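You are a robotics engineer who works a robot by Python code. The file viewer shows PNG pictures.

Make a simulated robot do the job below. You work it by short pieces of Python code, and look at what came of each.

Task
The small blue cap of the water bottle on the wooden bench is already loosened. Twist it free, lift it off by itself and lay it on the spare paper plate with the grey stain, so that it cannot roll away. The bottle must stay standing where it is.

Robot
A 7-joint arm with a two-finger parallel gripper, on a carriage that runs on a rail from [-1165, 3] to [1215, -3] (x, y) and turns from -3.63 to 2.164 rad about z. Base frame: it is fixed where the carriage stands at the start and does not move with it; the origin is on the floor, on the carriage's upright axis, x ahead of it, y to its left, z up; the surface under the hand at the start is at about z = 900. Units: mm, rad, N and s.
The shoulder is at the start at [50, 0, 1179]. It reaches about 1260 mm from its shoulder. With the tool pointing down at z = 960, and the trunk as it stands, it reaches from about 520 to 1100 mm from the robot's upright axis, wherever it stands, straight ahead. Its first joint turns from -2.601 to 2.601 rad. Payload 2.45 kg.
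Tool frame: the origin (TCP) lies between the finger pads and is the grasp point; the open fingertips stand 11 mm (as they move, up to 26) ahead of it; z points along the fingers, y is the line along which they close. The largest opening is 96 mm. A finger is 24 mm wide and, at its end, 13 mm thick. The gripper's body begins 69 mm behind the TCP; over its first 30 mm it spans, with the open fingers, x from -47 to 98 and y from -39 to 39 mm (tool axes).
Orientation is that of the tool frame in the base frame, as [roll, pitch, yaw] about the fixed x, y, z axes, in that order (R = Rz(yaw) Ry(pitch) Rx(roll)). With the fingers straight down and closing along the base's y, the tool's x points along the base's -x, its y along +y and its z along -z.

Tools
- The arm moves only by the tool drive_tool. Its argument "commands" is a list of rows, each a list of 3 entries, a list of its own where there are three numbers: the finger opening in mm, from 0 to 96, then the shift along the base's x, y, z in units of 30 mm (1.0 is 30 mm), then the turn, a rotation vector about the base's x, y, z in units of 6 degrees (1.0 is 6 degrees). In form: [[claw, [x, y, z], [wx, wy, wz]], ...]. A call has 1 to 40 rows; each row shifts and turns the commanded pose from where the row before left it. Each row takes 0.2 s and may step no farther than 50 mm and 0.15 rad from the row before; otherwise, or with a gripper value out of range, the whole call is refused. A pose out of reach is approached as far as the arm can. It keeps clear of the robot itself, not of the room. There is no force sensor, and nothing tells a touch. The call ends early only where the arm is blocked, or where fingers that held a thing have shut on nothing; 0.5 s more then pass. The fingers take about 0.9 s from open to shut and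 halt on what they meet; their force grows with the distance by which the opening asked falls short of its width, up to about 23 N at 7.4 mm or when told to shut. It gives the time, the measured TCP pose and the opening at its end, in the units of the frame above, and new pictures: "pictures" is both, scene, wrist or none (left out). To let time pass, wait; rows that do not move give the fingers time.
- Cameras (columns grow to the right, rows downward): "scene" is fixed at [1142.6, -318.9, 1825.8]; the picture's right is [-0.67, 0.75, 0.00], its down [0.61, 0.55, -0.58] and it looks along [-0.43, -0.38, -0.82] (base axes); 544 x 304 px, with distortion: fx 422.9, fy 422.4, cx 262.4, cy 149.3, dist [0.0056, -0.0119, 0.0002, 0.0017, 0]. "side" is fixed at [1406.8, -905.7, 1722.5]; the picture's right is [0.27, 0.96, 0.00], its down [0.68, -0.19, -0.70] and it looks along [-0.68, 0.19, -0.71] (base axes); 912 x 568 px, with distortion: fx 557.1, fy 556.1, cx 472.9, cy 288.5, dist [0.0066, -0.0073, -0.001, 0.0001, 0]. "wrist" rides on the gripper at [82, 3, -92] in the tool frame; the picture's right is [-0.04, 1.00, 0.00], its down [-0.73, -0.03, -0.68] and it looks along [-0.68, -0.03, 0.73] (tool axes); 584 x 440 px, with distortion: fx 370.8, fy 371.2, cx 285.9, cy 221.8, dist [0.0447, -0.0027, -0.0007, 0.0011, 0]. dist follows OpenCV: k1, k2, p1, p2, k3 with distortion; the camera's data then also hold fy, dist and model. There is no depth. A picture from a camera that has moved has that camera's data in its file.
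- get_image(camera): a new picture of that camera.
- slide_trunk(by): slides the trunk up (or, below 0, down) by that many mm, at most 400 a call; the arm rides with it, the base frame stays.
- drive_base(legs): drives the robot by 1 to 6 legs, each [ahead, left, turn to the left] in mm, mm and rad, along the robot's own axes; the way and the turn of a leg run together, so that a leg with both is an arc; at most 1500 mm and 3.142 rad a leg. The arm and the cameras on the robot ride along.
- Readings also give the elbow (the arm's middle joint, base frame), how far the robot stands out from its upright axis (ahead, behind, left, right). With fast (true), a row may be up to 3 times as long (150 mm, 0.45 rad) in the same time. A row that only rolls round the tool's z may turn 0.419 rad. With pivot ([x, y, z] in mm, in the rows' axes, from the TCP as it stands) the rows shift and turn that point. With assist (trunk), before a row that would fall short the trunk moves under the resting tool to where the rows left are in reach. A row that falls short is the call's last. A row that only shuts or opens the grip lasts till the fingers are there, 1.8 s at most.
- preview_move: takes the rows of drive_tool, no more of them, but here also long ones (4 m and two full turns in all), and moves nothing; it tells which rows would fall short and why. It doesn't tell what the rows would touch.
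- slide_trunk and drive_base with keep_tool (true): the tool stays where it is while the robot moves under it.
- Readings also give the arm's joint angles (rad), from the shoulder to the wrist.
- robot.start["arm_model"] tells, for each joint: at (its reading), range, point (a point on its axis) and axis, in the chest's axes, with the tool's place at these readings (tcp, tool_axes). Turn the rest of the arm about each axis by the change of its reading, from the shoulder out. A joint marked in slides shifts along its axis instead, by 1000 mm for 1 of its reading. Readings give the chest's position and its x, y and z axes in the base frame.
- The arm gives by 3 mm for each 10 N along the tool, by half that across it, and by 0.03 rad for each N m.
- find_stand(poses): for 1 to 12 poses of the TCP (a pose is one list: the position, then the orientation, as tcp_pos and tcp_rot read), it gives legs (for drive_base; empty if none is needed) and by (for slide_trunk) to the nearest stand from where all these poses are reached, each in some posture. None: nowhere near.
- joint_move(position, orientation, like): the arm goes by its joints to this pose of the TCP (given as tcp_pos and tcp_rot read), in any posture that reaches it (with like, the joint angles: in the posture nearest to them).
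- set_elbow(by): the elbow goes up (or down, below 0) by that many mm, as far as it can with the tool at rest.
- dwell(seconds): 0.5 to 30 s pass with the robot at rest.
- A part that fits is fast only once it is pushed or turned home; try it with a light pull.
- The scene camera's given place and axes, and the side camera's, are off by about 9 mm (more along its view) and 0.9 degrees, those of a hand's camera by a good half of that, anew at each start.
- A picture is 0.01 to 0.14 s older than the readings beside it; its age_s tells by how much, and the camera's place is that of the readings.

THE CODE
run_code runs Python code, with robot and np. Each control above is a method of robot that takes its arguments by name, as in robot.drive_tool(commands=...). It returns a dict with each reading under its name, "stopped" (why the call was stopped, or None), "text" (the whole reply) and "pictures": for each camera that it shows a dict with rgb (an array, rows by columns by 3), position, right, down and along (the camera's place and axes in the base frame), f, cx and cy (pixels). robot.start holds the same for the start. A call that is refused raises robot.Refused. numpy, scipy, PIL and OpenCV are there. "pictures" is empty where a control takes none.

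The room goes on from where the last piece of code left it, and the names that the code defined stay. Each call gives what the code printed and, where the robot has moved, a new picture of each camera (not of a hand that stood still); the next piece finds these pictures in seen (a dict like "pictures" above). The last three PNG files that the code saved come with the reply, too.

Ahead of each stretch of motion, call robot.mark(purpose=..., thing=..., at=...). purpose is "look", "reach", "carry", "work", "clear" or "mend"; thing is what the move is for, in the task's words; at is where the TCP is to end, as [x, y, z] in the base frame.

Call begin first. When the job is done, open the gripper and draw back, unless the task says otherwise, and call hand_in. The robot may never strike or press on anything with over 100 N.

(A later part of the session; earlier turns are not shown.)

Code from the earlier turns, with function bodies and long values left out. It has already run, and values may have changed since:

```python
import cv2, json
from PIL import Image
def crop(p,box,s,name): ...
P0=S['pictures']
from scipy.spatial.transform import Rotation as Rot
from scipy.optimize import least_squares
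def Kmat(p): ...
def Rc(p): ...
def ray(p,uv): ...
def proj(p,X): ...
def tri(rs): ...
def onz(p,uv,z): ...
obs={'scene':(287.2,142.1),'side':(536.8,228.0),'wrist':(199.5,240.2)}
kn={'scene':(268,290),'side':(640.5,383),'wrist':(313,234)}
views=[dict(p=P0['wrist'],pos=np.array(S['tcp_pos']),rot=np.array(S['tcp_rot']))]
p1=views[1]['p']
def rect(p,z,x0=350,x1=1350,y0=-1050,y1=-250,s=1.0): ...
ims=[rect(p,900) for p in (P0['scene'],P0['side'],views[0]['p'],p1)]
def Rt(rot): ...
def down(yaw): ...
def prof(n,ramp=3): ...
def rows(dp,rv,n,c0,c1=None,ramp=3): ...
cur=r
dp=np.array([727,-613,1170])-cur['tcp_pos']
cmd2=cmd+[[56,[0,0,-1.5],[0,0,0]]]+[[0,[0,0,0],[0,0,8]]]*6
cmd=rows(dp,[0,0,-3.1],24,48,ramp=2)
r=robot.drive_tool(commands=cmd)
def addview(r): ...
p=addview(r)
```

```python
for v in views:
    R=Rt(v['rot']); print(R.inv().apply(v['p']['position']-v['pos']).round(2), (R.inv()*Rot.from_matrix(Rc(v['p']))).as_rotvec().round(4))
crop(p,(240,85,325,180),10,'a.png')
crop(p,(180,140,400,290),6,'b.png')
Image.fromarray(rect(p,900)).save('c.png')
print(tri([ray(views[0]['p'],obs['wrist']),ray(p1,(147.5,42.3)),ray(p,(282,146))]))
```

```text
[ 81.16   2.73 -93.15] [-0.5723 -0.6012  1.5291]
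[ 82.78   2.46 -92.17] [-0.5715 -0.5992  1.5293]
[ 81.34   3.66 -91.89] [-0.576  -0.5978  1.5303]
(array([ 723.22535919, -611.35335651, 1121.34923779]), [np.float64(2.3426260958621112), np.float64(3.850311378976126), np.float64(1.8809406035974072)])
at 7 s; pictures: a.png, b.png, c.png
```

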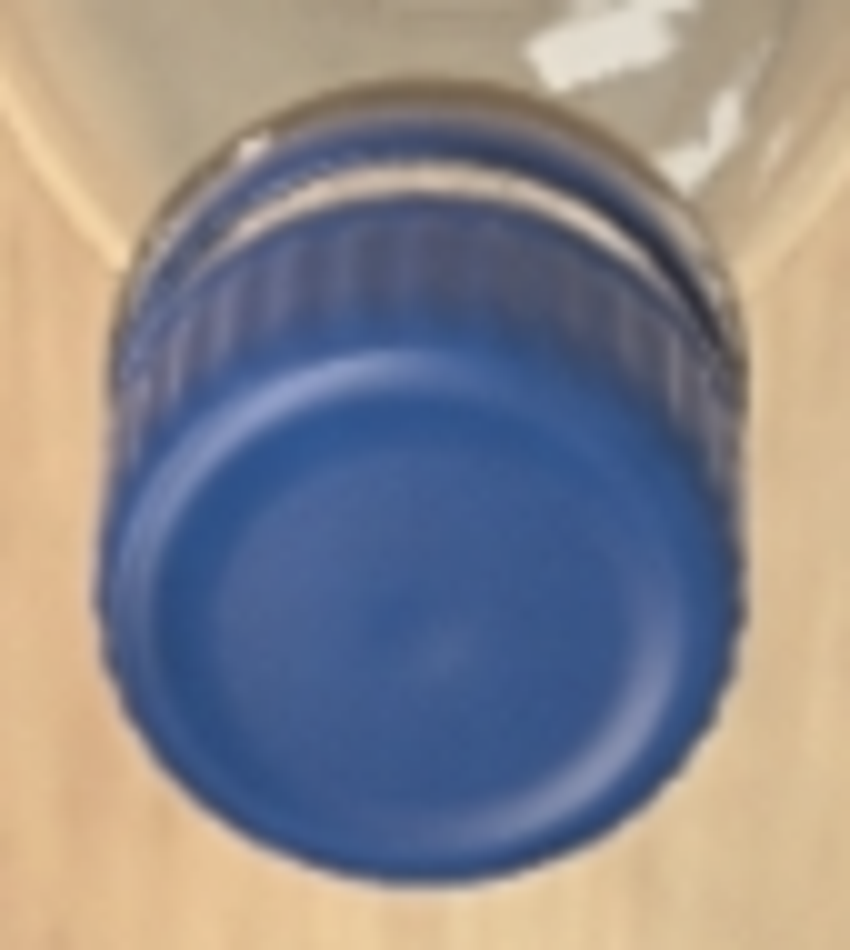

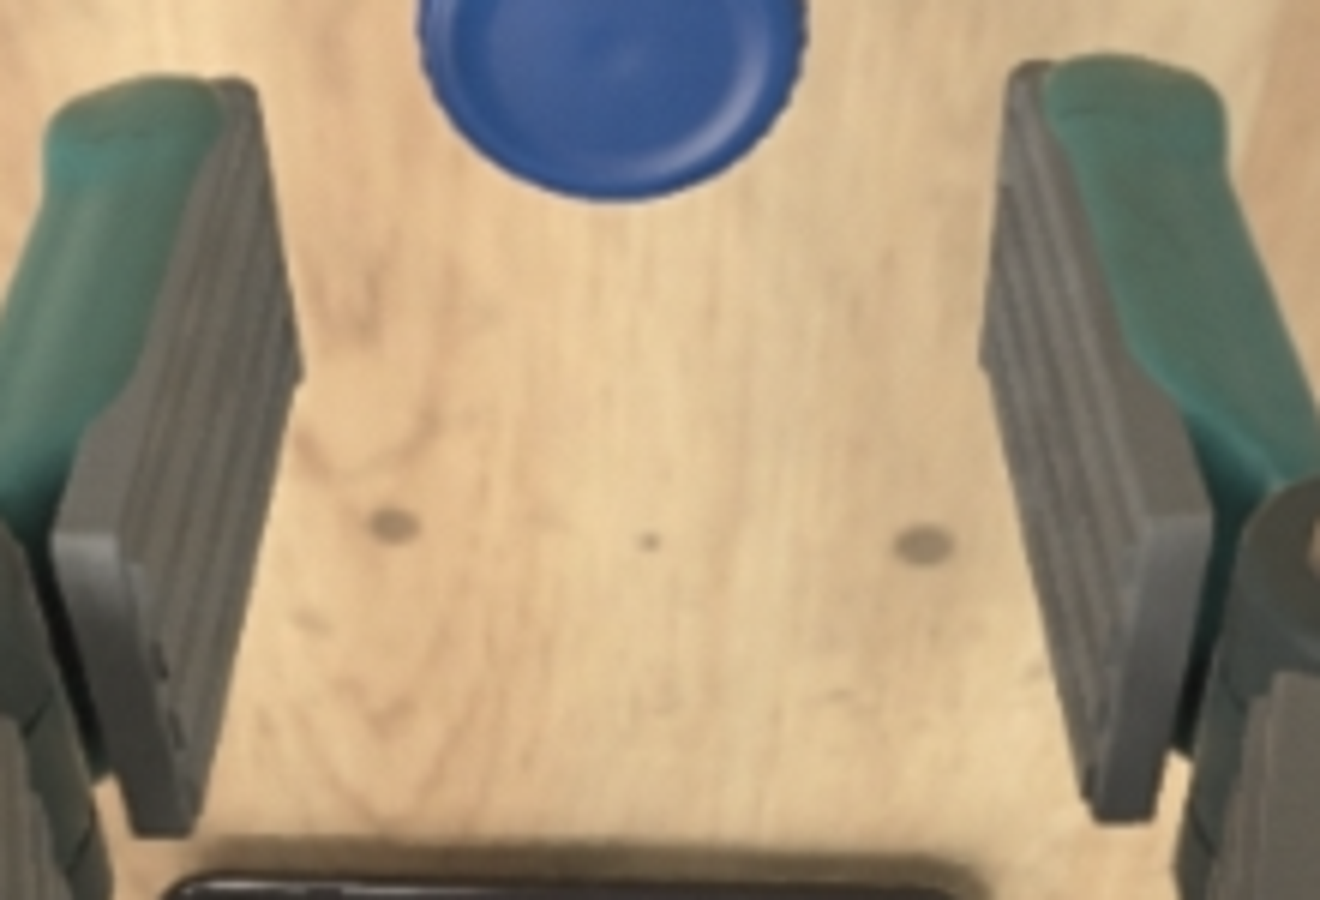

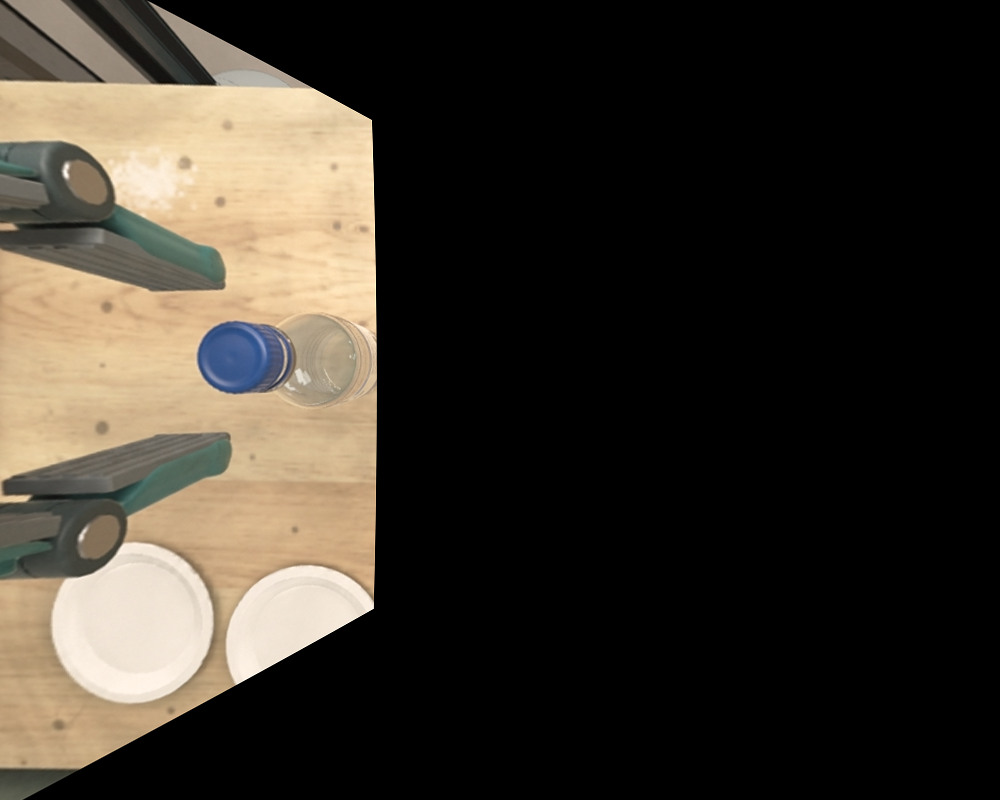

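```python
from scipy import ndimage as ndi
cams={'sc':P0['scene'],'sd':P0['side'],'w0':views[0]['p'],'w1':views[1]['p'],'w2':views[2]['p']}
F={'A':dict(sc=(234,143),sd=(224,111),w0=(241,128),w2=(227,125)),
'B':dict(sc=(227,219),sd=(218,189),w0=(233,204),w2=(220,202)),
'C':dict(sc=(340,182),sd=(332,152),w0=(347,169),w2=(334,166)),
'D':dict(sc=(344,241),sd=(337,211),w0=(350,228),w2=(337,226)),
'E':dict(sc=(115,327),sd=(105,297),w2=(107,307)),
'F':dict(sc=(111,448),sd=(103,420),w2=(102,427)),
'G':dict(sc=(304,549),sd=(300,521),w0=(308,534),w2=(295,530)),
'H':dict(sc=(71,747),sd=(66,719),w2=(58,724)),
'I':dict(sc=(183,733),sd=(178,704),w2=(171,710)),
'J':dict(sc=(640,397),sd=(637,369),w0=(648,388),w1=(646,384)),
'K':dict(sc=(793,490),sd=(791,463),w0=(802,483),w1=(798,479)),
'L':dict(sd=(761,155),w0=(776,176),w1=(773,173)),
'M':dict(sd=(870,175),w0=(886,198),w1=(881,195)),
'N':dict(sd=(531,140),w0=(545,159),w1=(545,156)),
'O':dict(sc=(723,588),sd=(720,561),w0=(730,581)),
'P':dict(sc=(635,479),sd=(632,452),w1=(640,466))}
RI={k:rect(c,900) for k,c in cams.items()}
def blob(im,xy):
    g=im.astype(float).mean(2); d=ndi.gaussian_filter(g,7)-ndi.gaussian_filter(g,2.5)
    x,y=map(int,xy); s=d[y-4:y+5,x-4:x+5]; j,i=np.unravel_index(s.argmax(),s.shape); x+=i-4;y+=j-4
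    dx=.5*(d[y,x-1]-d[y,x+1])/(d[y,x-1]-2*d[y,x]+d[y,x+1]); dy=.5*(d[y-1,x]-d[y+1,x])/(d[y-1,x]-2*d[y,x]+d[y+1,x])
    return x+dx,y+dy
OB=[];X0={}
for n,f in F.items():
    for k,xy in f.items():
        x,y=blob(RI[k],xy); X=np.array([350+x,-250-y,900]); OB.append((n,k,proj(cams[k],X)[0])); X0[n]=X[:2]
def outline(c,ctr,half=100,rad=15.):
    u0=proj(c,ctr)[0]; return u0
def capedge(c,uv0,X,half=85):
    im=np.asarray(c['rgb']).astype(float); b=im[...,0]*.5+im[...,1]*.5
    up=proj(c,X+[0,0,1])[0]-proj(c,X)[0]; a0=np.arctan2(up[1],up[0]); rp=15*c['f']/((X-c['position'])@c['along'])
    out=[]
    for a in a0+np.radians(np.linspace(-half,half,15)):
        t=np.arange(.5*rp,1.5*rp+2,.1); u=uv0[0]+t*np.cos(a); v=uv0[1]+t*np.sin(a)
        s=ndi.map_coordinates(b,[v,u],order=3); i=ndi.gaussian_filter1d(s,5,order=1).argmax(); out.append((u[i],v[i]))
    return np.array(out)
Xc=np.array([724,-611,1118.])
CE={k:capedge(cams[k],uv,Xc) for k,uv in dict(sc=obs['scene'],sd=obs['side'],w0=obs['wrist'],w1=(147.5,42.3),w2=(282,146)).items()}
def capsd(c,uvs,X,R,fil=2.0):
    n=cv2.undistortPoints(uvs[:,None,:].astype(float),Kmat(c),np.array(c['dist'],float))[:,0]
    d=np.c_[n,np.ones(len(n))]@Rc(c).T; d/=np.linalg.norm(d,axis=1)[:,None]; o=c['position']
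    t=(d@(X-o))[:,None]+np.linspace(-20,20,401)[None]; Q=o+d[:,None]*t[...,None]-X
    a=np.hypot(Q[...,0],Q[...,1])-(R-fil); b=Q[...,2]+fil
    return (np.hypot(np.maximum(a,0),np.maximum(b,0))+np.minimum(np.maximum(a,b),0)-fil).min(1)
def adj(c,d):
    R=Rc(c); U,_,V=np.linalg.svd(R); R=U@V; R2=R@Rot.from_rotvec(d[3:]/1000).as_matrix(); q=dict(c)
    q['position']=c['position']+R@d[:3]; q['right'],q['down'],q['along']=R2.T; return q
def BA():
    names=list(X0); ks=list(cams)
    def unpack(x):
        m=x[:6]; cs={}; i=6; pr=[m/np.array([3.2]*3+[5.5]*3)]
        for k in ks:
            d=x[i:i+6]; i+=6
            if k[0]=='w': cs[k]=adj(cams[k],m+d); pr.append(d/np.array([.5]*3+[1.5]*3))
            else: cs[k]=adj(cams[k],d); pr.append(d/np.array([6,6,10]+[10]*3))
        zt=x[i]; X=x[i+1:i+4]; R=x[i+4]; i+=5; pr.append([(zt-900)/4])
        return m,cs,zt,X,R,dict(zip(names,x[i:].reshape(-1,2))),np.concatenate(pr)
    def res(x):
        m,cs,zt,X,R,pts,pr=unpack(x); e=[pr]
        for n,k,uv in OB: e.append((proj(cs[k],np.r_[pts[n],zt])[0]-uv)/.25)
        for k,u in CE.items(): e.append(capsd(cs[k],u,X,R)*cs[k]['f']/np.linalg.norm(X-cs[k]['position'])/.6)
        return np.concatenate(e)
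    x0=np.r_[np.zeros(6+6*len(ks)),900,Xc,15,np.concatenate([X0[n] for n in names])]
    s=least_squares(res,x0,loss='soft_l1',f_scale=2,x_scale='jac'); sd=np.sqrt(np.diag(np.linalg.inv(s.jac.T@s.jac)))
    m,cs,zt,X,R,pts,pr=unpack(s.x); i=6+6*len(ks)
    print('rms',np.sqrt(np.mean(s.fun**2)),'mount',m.round(2),sd[:6].round(2)); print('zt,cap,R',s.x[i:i+5].round(2),sd[i:i+5].round(2)); print(s.x[6:i].reshape(-1,6).round(1))
    return m,cs,zt,X,R,pts
m,cs,zt,Xcap,Rcap,pts=BA()
v=views[2]; print('cap in tool',Rt(v['rot']).inv().apply(Xcap-v['pos']))
def tipcorner(c,v,uv,y):
    o,d=ray(c,uv); Ri=Rt(v['rot']).inv(); o=Ri.apply(o-v['pos']); d=Ri.apply(d); return o+d*(y-o[1])/d[1]
for uv,sg in [((258,82),-1),((303,375),-1),((1008,66),1),((979,360),1)]:
    print(tipcorner(cs['w2'],v,(180+uv[0]/6-.5,140+uv[1]/6-.5),sg*23.9).round(1))
crop(views[0]['p'],(110,155,470,245),4,'a.png')
```

```text
rms 0.45801454697734656 mount [-0.85 -2.4  -6.66  7.06  8.82 -9.02] [0.61 1.91 2.18 1.25 2.43 2.62]
zt,cap,R [ 896.81  722.34 -612.22 1115.61   15.01] [2.91 0.42 0.44 2.77 0.17]
[[ -0.8   6.4 -11.2  -2.9  11.8  -3.7]
 [ -5.8   0.8  -4.5  -5.7  -4.3   4.9]
 [  0.3  -0.    0.5   1.    0.2   0.2]
 [ -0.3  -0.1  -0.5  -0.7  -0.2  -0.3]
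 [ -0.    0.   -0.1   0.2   0.5  -0.4]]
cap in tool [-3.2757619  -1.25182393 55.34564518]
[  9.6 -23.9  31.4]
[-14.1 -23.9  30. ]
[14.2 23.9 23.5]
[-8.9 23.9 23.5]
at 7 s; pictures: a.png
```

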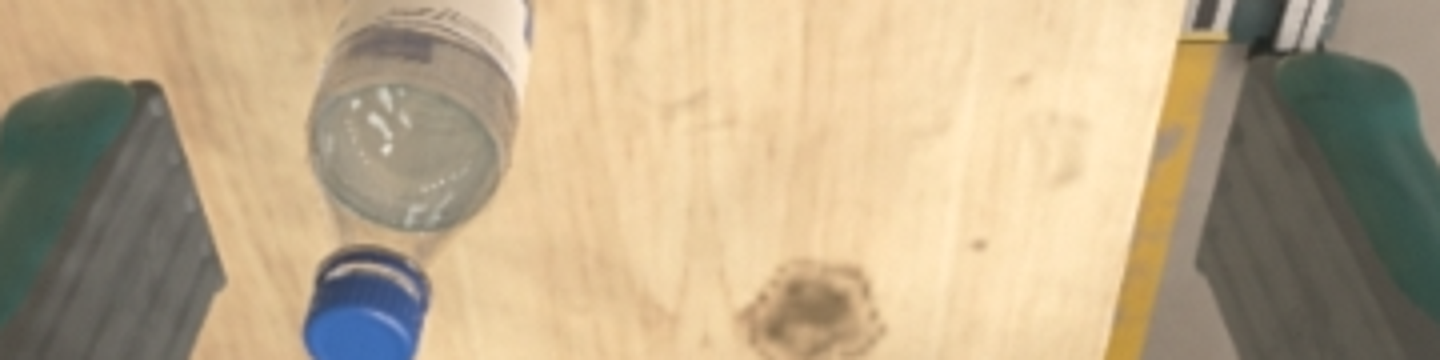

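```python
for uv,sg in [((158,85),-1),((226,283),-1),((1250,60),1),((1196,262),1)]:
    print(tipcorner(cs['w0'],views[0],(110+uv[0]/4-.5,155+uv[1]/4-.5),sg*48.1).round(1))
def cyl(c,uv,X,R):
    o,d=ray(c,uv); q=(o-X)[:2]; a=d[:2]@d[:2]; b=q@d[:2]; t=(-b-np.sqrt(b*b-a*(q@q-R*R)))/a; return o+d*t-X
for name,vv,R in [('cap bottom',195,15),('ring top',160,14.8),('ring bottom',112,14.8),('flange',80,16.3)]:
    print(name,cyl(cs['w2'],(240+42-.5,85+vv/10-.5),Xcap,R).round(1))
# plate
for k in ('sc','sd','w1'):
    pass
ims=[rect(cs[k],zt+2,900,1120,-1000,-780,.4) for k in ('sc','sd','w1')]
ims2=[rect(cs[k],zt+15,900,1120,-1000,-780,.4) for k in ('sc','sd','w1')]
Image.fromarray(np.vstack([np.hstack(ims),np.hstack(ims2)])).save('a.png')
```

```text
[ 12.4 -48.1  11.6]
[-11.4 -48.1  11.8]
[10.5 48.1 14.2]
[-13.7  48.1  14.4]
cap bottom [ 15.    0.4 -13.7]
ring top [ 14.8   0.4 -17.7]
ring bottom [ 14.8   0.5 -22.9]
flange [ 16.3   0.6 -23. ]
at 7 s; pictures: a.png
```

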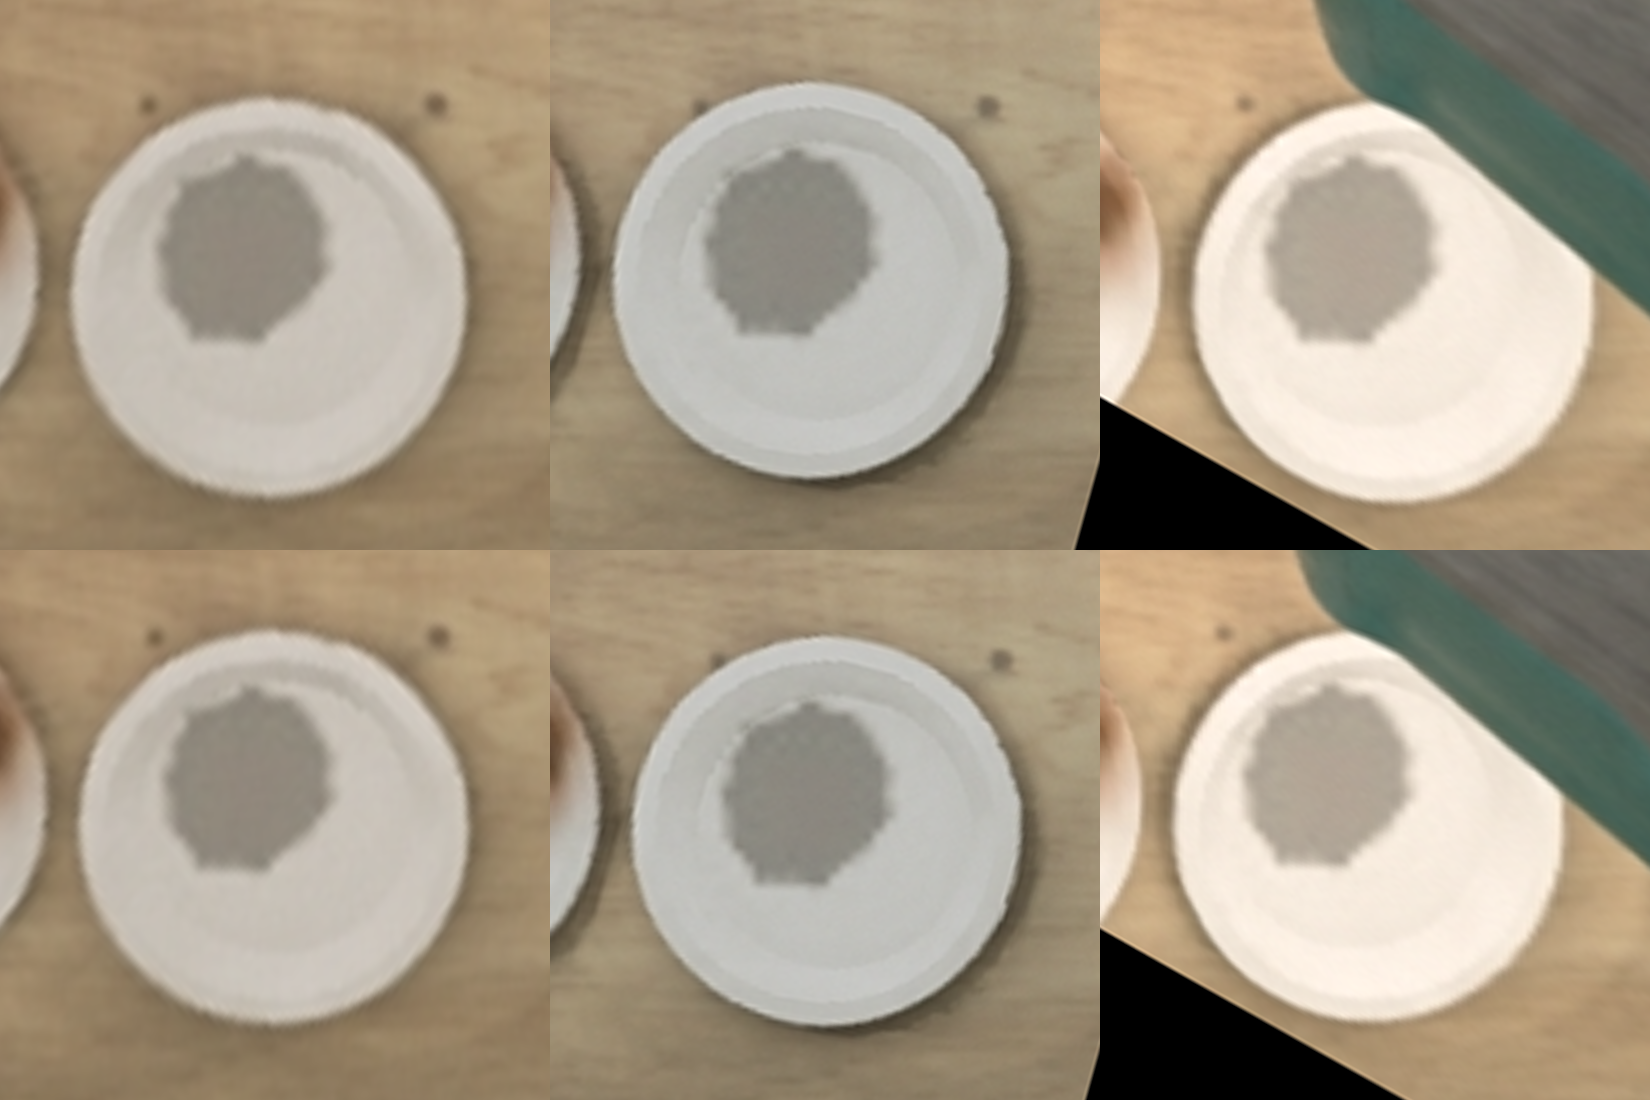

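```python
G=np.array([722.4,-612.4,1130.6])
zax=np.array([-0.009,0.0103,-1]); rv=np.cross(zax,[0,0,-1])
robot.mark(purpose="reach",thing="blue cap of the water bottle",at=G.tolist())
r=robot.drive_tool(commands=rows(G-np.array([726.3,-613.8,1170.7]),rv,5,48,40,ramp=2)); print(r['text'])
p=addview(r); crop(p,(190,110,390,290),6,'a.png')
def capfit(v,guess,half=70):
    c=adj(v['p'],m); X=np.array(guess,float)
    for _ in range(2):
        u=capedge(c,proj(c,X)[0],X,half)
        s=least_squares(lambda x:np.r_[capsd(c,u,x,Rcap)/.15,(x[2]-guess[2])/1.],X,loss='soft_l1'); X=s.x
    return X,Rt(v['rot']).inv().apply(X-v['pos']),np.abs(s.fun).mean()
print(capfit(views[-1],Xcap))
print(Rt(r['tcp_rot']).inv().apply(p['position']-r['tcp_pos']))
```

```text
time_s: 8.6
tcp_pos: [723.1, -611.6, 1129.9]
tcp_rot: [3.138, -0.002, 0.044]
width: 39.6
joint angles: [0.915, 1.784, 0.164, 0.164, 0.0, -1.78, 2.182]
elbow: [661.8, -533.7, 1324.5]
joints allow a turn about the tool's z of: [0.698, -5.061]
trunk travel left (down, up): [-684.0, 26.0]
robot x, y, heading: [202.7, 3.5, -0.002]
stands out: [1223.0, 1577.0, 290.0, 663.0]
chest position: [202.2, -0.0, 1178.3]
chest axes: [[1.0, -0.0014, 0.0], [0.0014, 1.0, 0.0], [0.0, 0.0, 1.0]]
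(array([ 723.57674172, -611.65361153, 1115.29831038]), array([ 0.44471785,  0.02206703, 14.60278177]), np.float64(0.19417924882915272))
[ 80.71482776   3.67573117 -91.92614198]
at 9 s; pictures: scene, wrist, side, a.png
```

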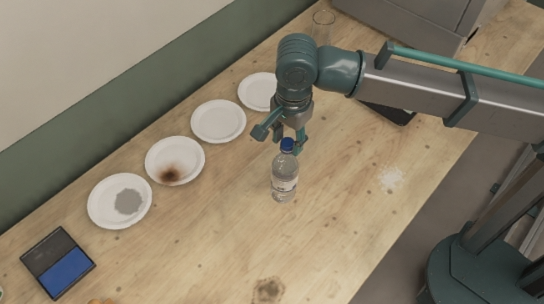

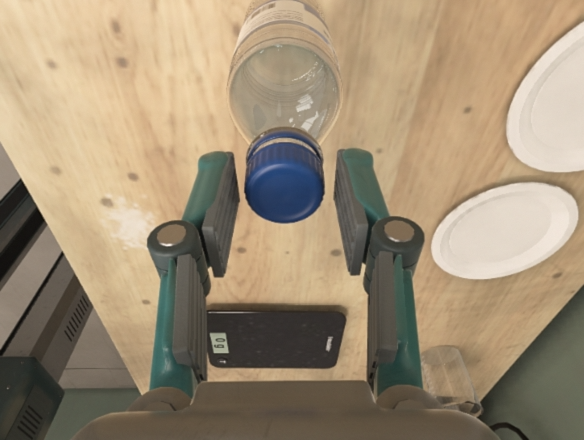

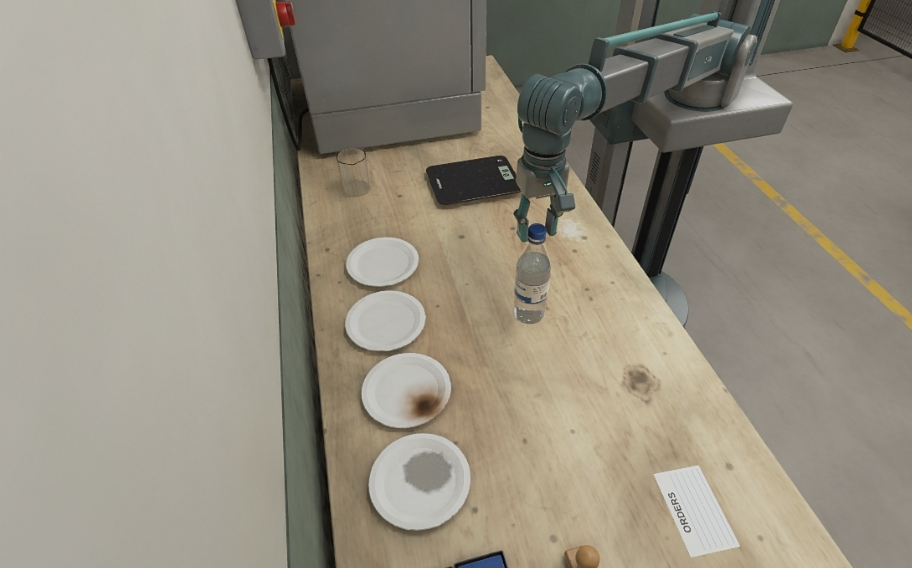

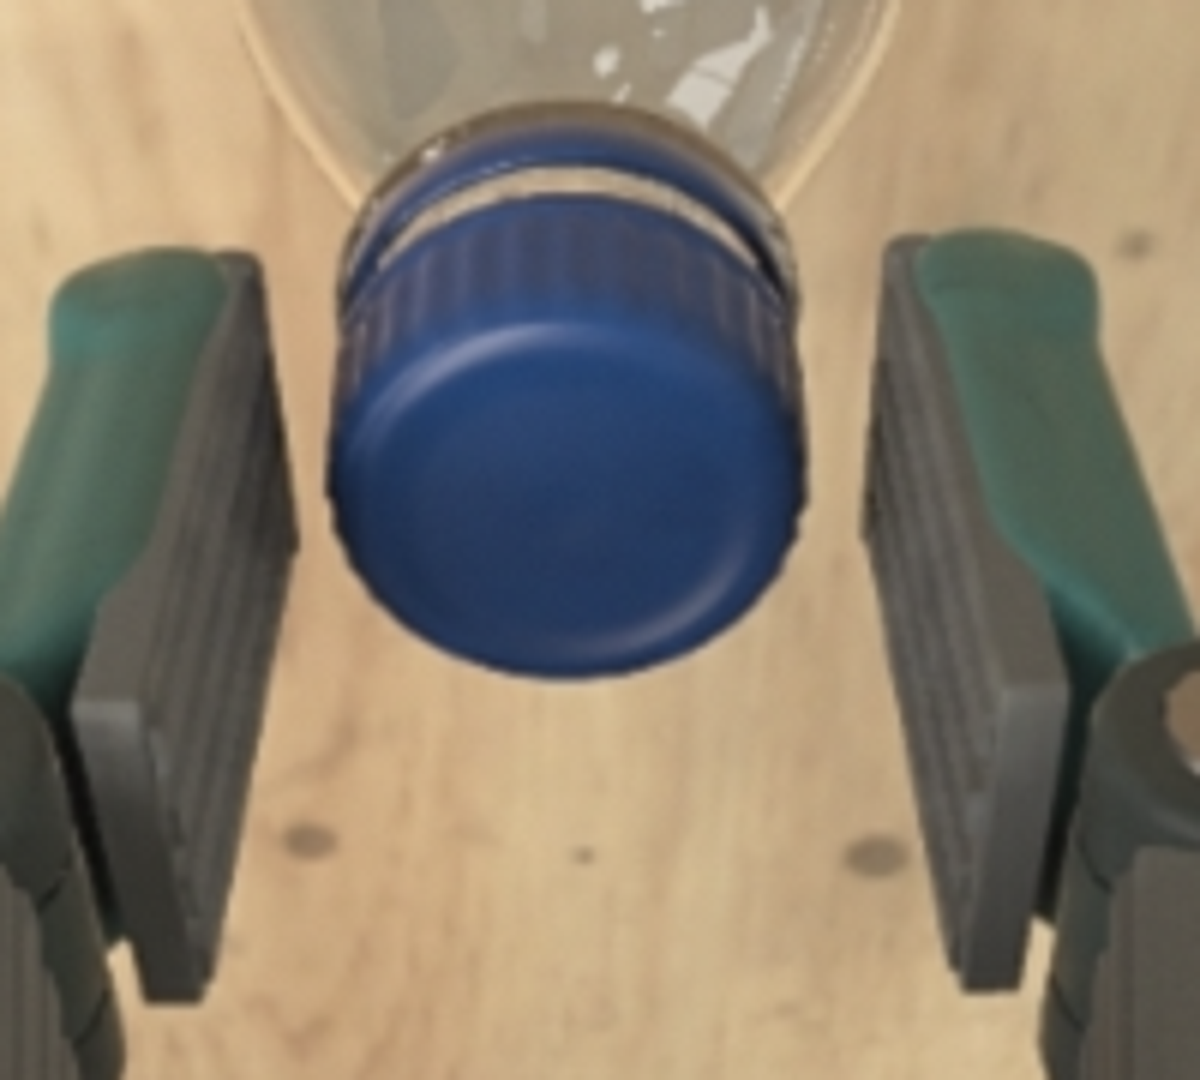

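```python
robot.mark(purpose="work",thing="blue cap of the water bottle",at=G.tolist())
cmd=[[20,[0,0,0],[0,0,0]]]+rows([0,0,0.25],[0,0,0.7],6,20,ramp=1)
r=robot.drive_tool(commands=cmd); print(r['text'])
p=addview(r); crop(p,(190,0,390,290),4,'a.png')
def cmpside(name='b.png'):
    sd=robot.get_image(camera='side')['pictures']['side']; sc=robot.get_image(camera='scene')['pictures']['scene']
    ims=[cv2.resize(np.asarray(q['rgb'])[205:330,500:570],None,fx=7,fy=7,interpolation=cv2.INTER_CUBIC) for q in (P0['side'],sd)]
    ims+=[cv2.resize(np.asarray(q['rgb'])[125:210,264:308],(453,875),interpolation=cv2.INTER_CUBIC) for q in (P0['scene'],sc)]
    Image.fromarray(np.hstack(ims)).save(name); return sd,sc
sd1,sc1=cmpside()
```

```text
time_s: 10.9
tcp_pos: [722.9, -611.4, 1129.9]
tcp_rot: [3.138, -0.005, 0.74]
width: 31.3
joint angles: [0.915, 1.784, 0.164, 0.164, 0.003, -1.78, 1.485]
elbow: [661.8, -533.7, 1324.5]
joints allow a turn about the tool's z of: [1.396, -4.363]
trunk travel left (down, up): [-684.0, 26.0]
robot x, y, heading: [202.7, 3.5, -0.002]
stands out: [1223.0, 1577.0, 290.0, 663.0]
chest position: [202.1, -0.0, 1178.3]
chest axes: [[1.0, -0.0014, 0.0], [0.0014, 1.0, 0.0], [0.0, 0.0, 1.0]]
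at 11 s; pictures: scene, wrist, side, a.png, b.png
```

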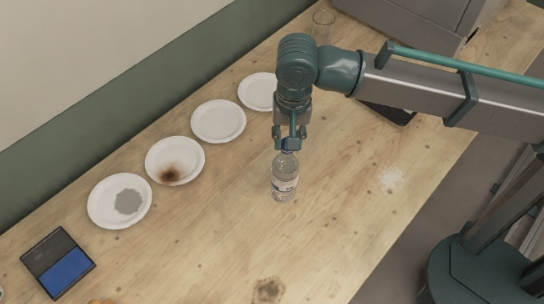

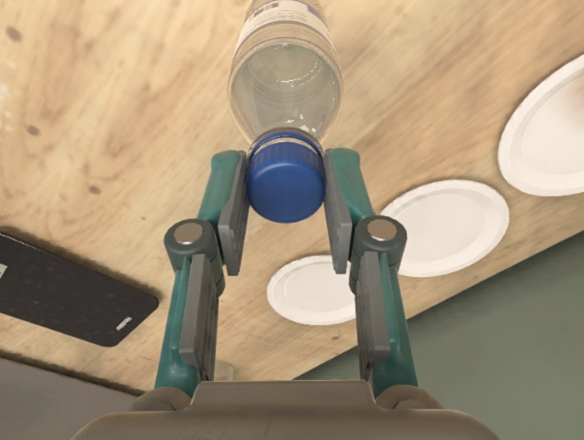

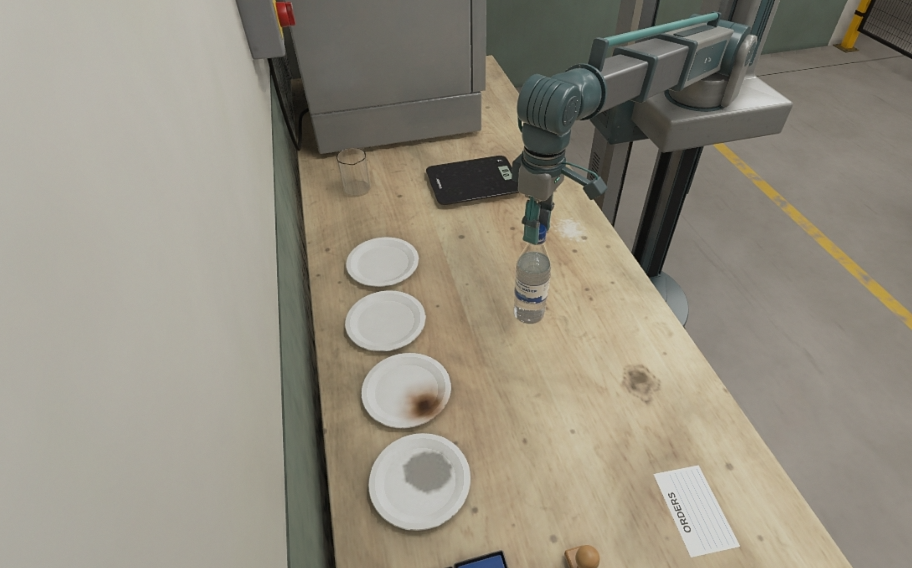

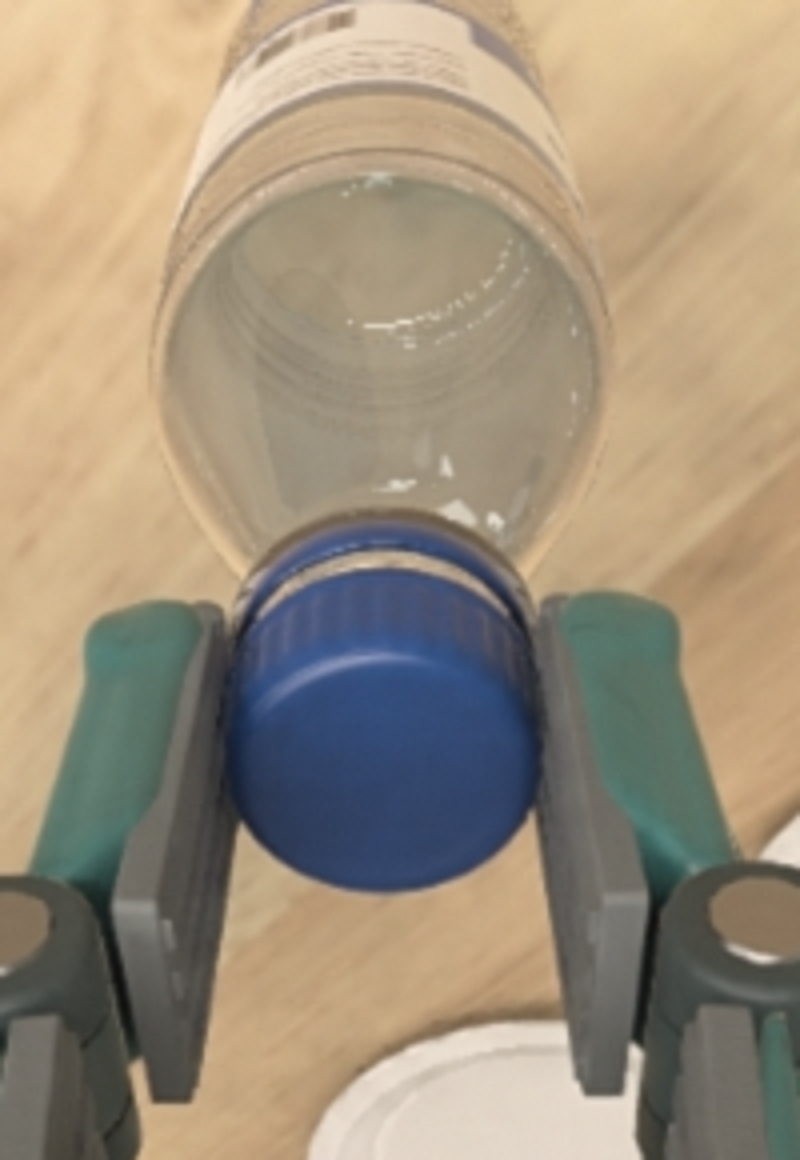

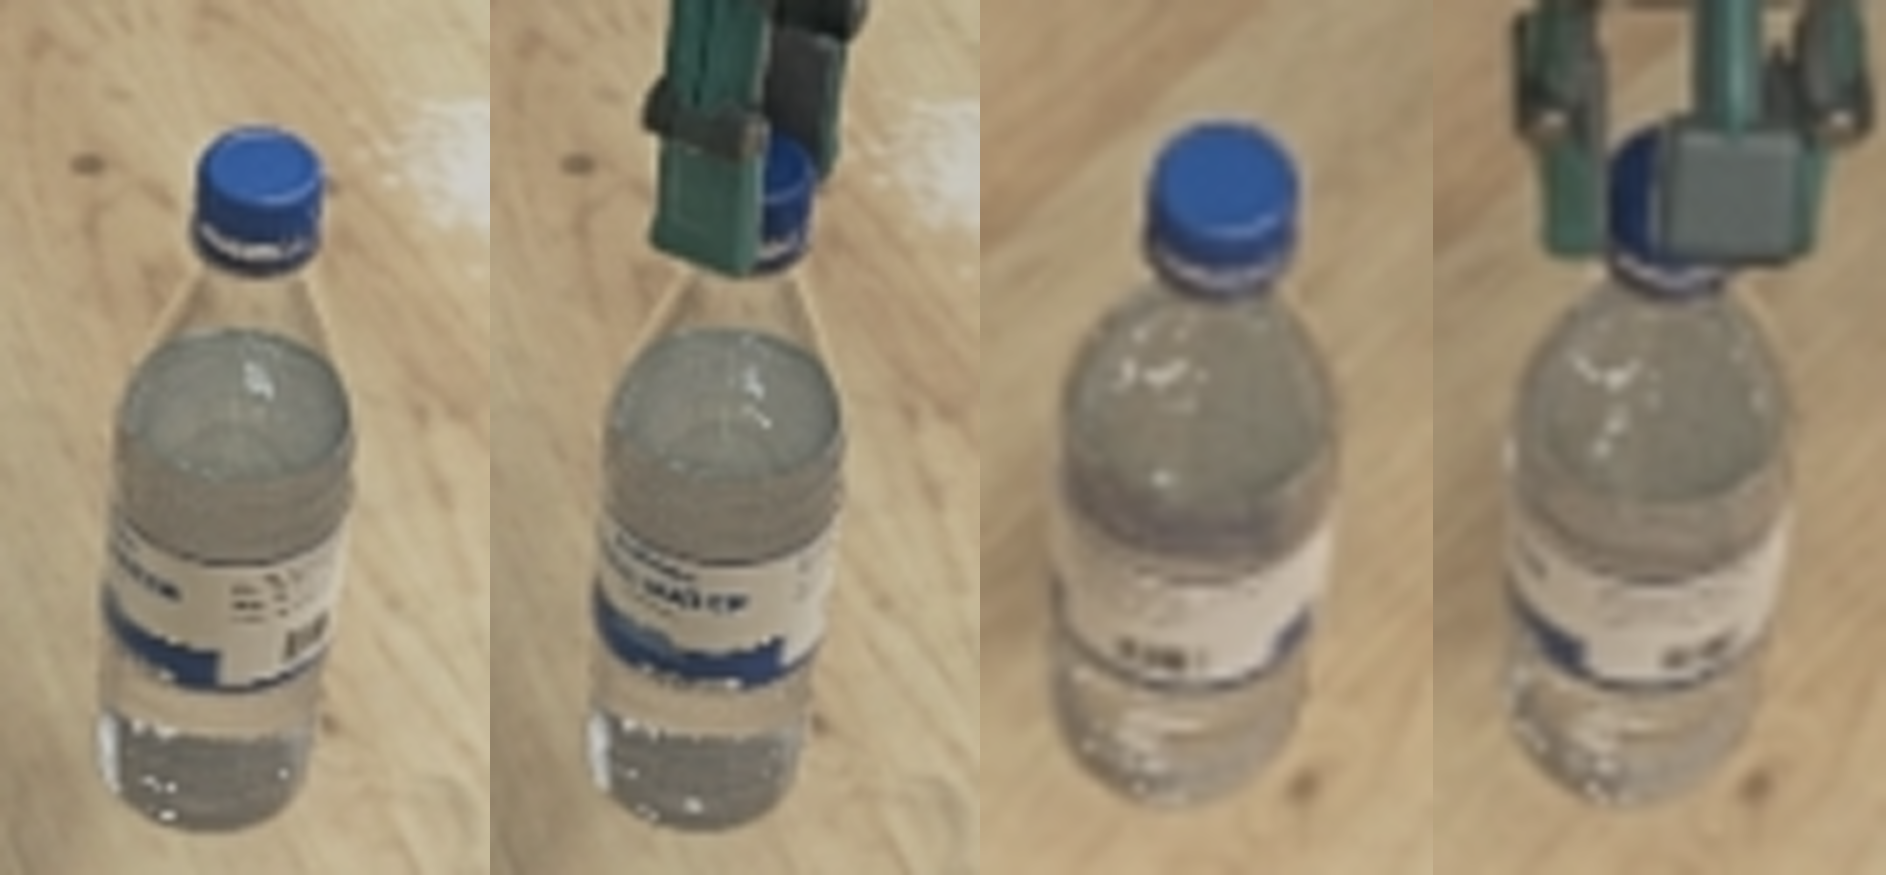

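```python
a=np.asarray(views[3]['p']['rgb'])[118:235,222:352]; b=np.asarray(views[4]['p']['rgb'])[118:235,222:352]
def up(x,s,g=0.7): return (255*(cv2.resize(x,None,fx=s,fy=s,interpolation=cv2.INTER_CUBIC)/255.)**g).astype(np.uint8)
Image.fromarray(up(b,11)).save('a.png'); Image.fromarray(up(a,11)).save('c.png')
print(capfit(views[4],Xcap,50))
v=views[4]; R=Rt(v['rot'])
outs=[]
for key,q,box in (('sd',sd1,(515,210,560,255)),('sc',sc1,(268,125,313,170))):
    s=20; im=up(np.asarray(q['rgb'])[box[1]:box[3],box[0]:box[2]],s).copy()
    for sg in (-1,1):
        C=np.array([[12,sg*15.6,28],[-12,sg*15.6,28],[-12,sg*28.6,28],[12,sg*28.6,28]])
        uv=(proj(cs[key],R.apply(C)+[722.5,-612.2,1130.2])-box[:2]+.5)*s
        cv2.polylines(im,[uv.astype(np.int32)],True,(255,0,0),1)
    for dz,rr in ((0,14),(-13.7,15),(-17.7,15),(-23,16.3)):
        t=np.linspace(0,2*np.pi,40); uv=(proj(cs[key],Xcap+np.c_[rr*np.cos(t),rr*np.sin(t),0*t+dz])-box[:2]+.5)*s
        cv2.polylines(im,[uv.astype(np.int32)],True,(255,255,0),1)
    outs.append(im)
Image.fromarray(np.hstack(outs)).save('b.png')
```

```text
(array([ 723.66642808, -611.85663559, 1115.56460563]), array([ 0.18639928,  0.80249271, 14.33948119]), np.float64(0.10643602413977186))
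at 11 s; pictures: a.png, c.png, b.png
```

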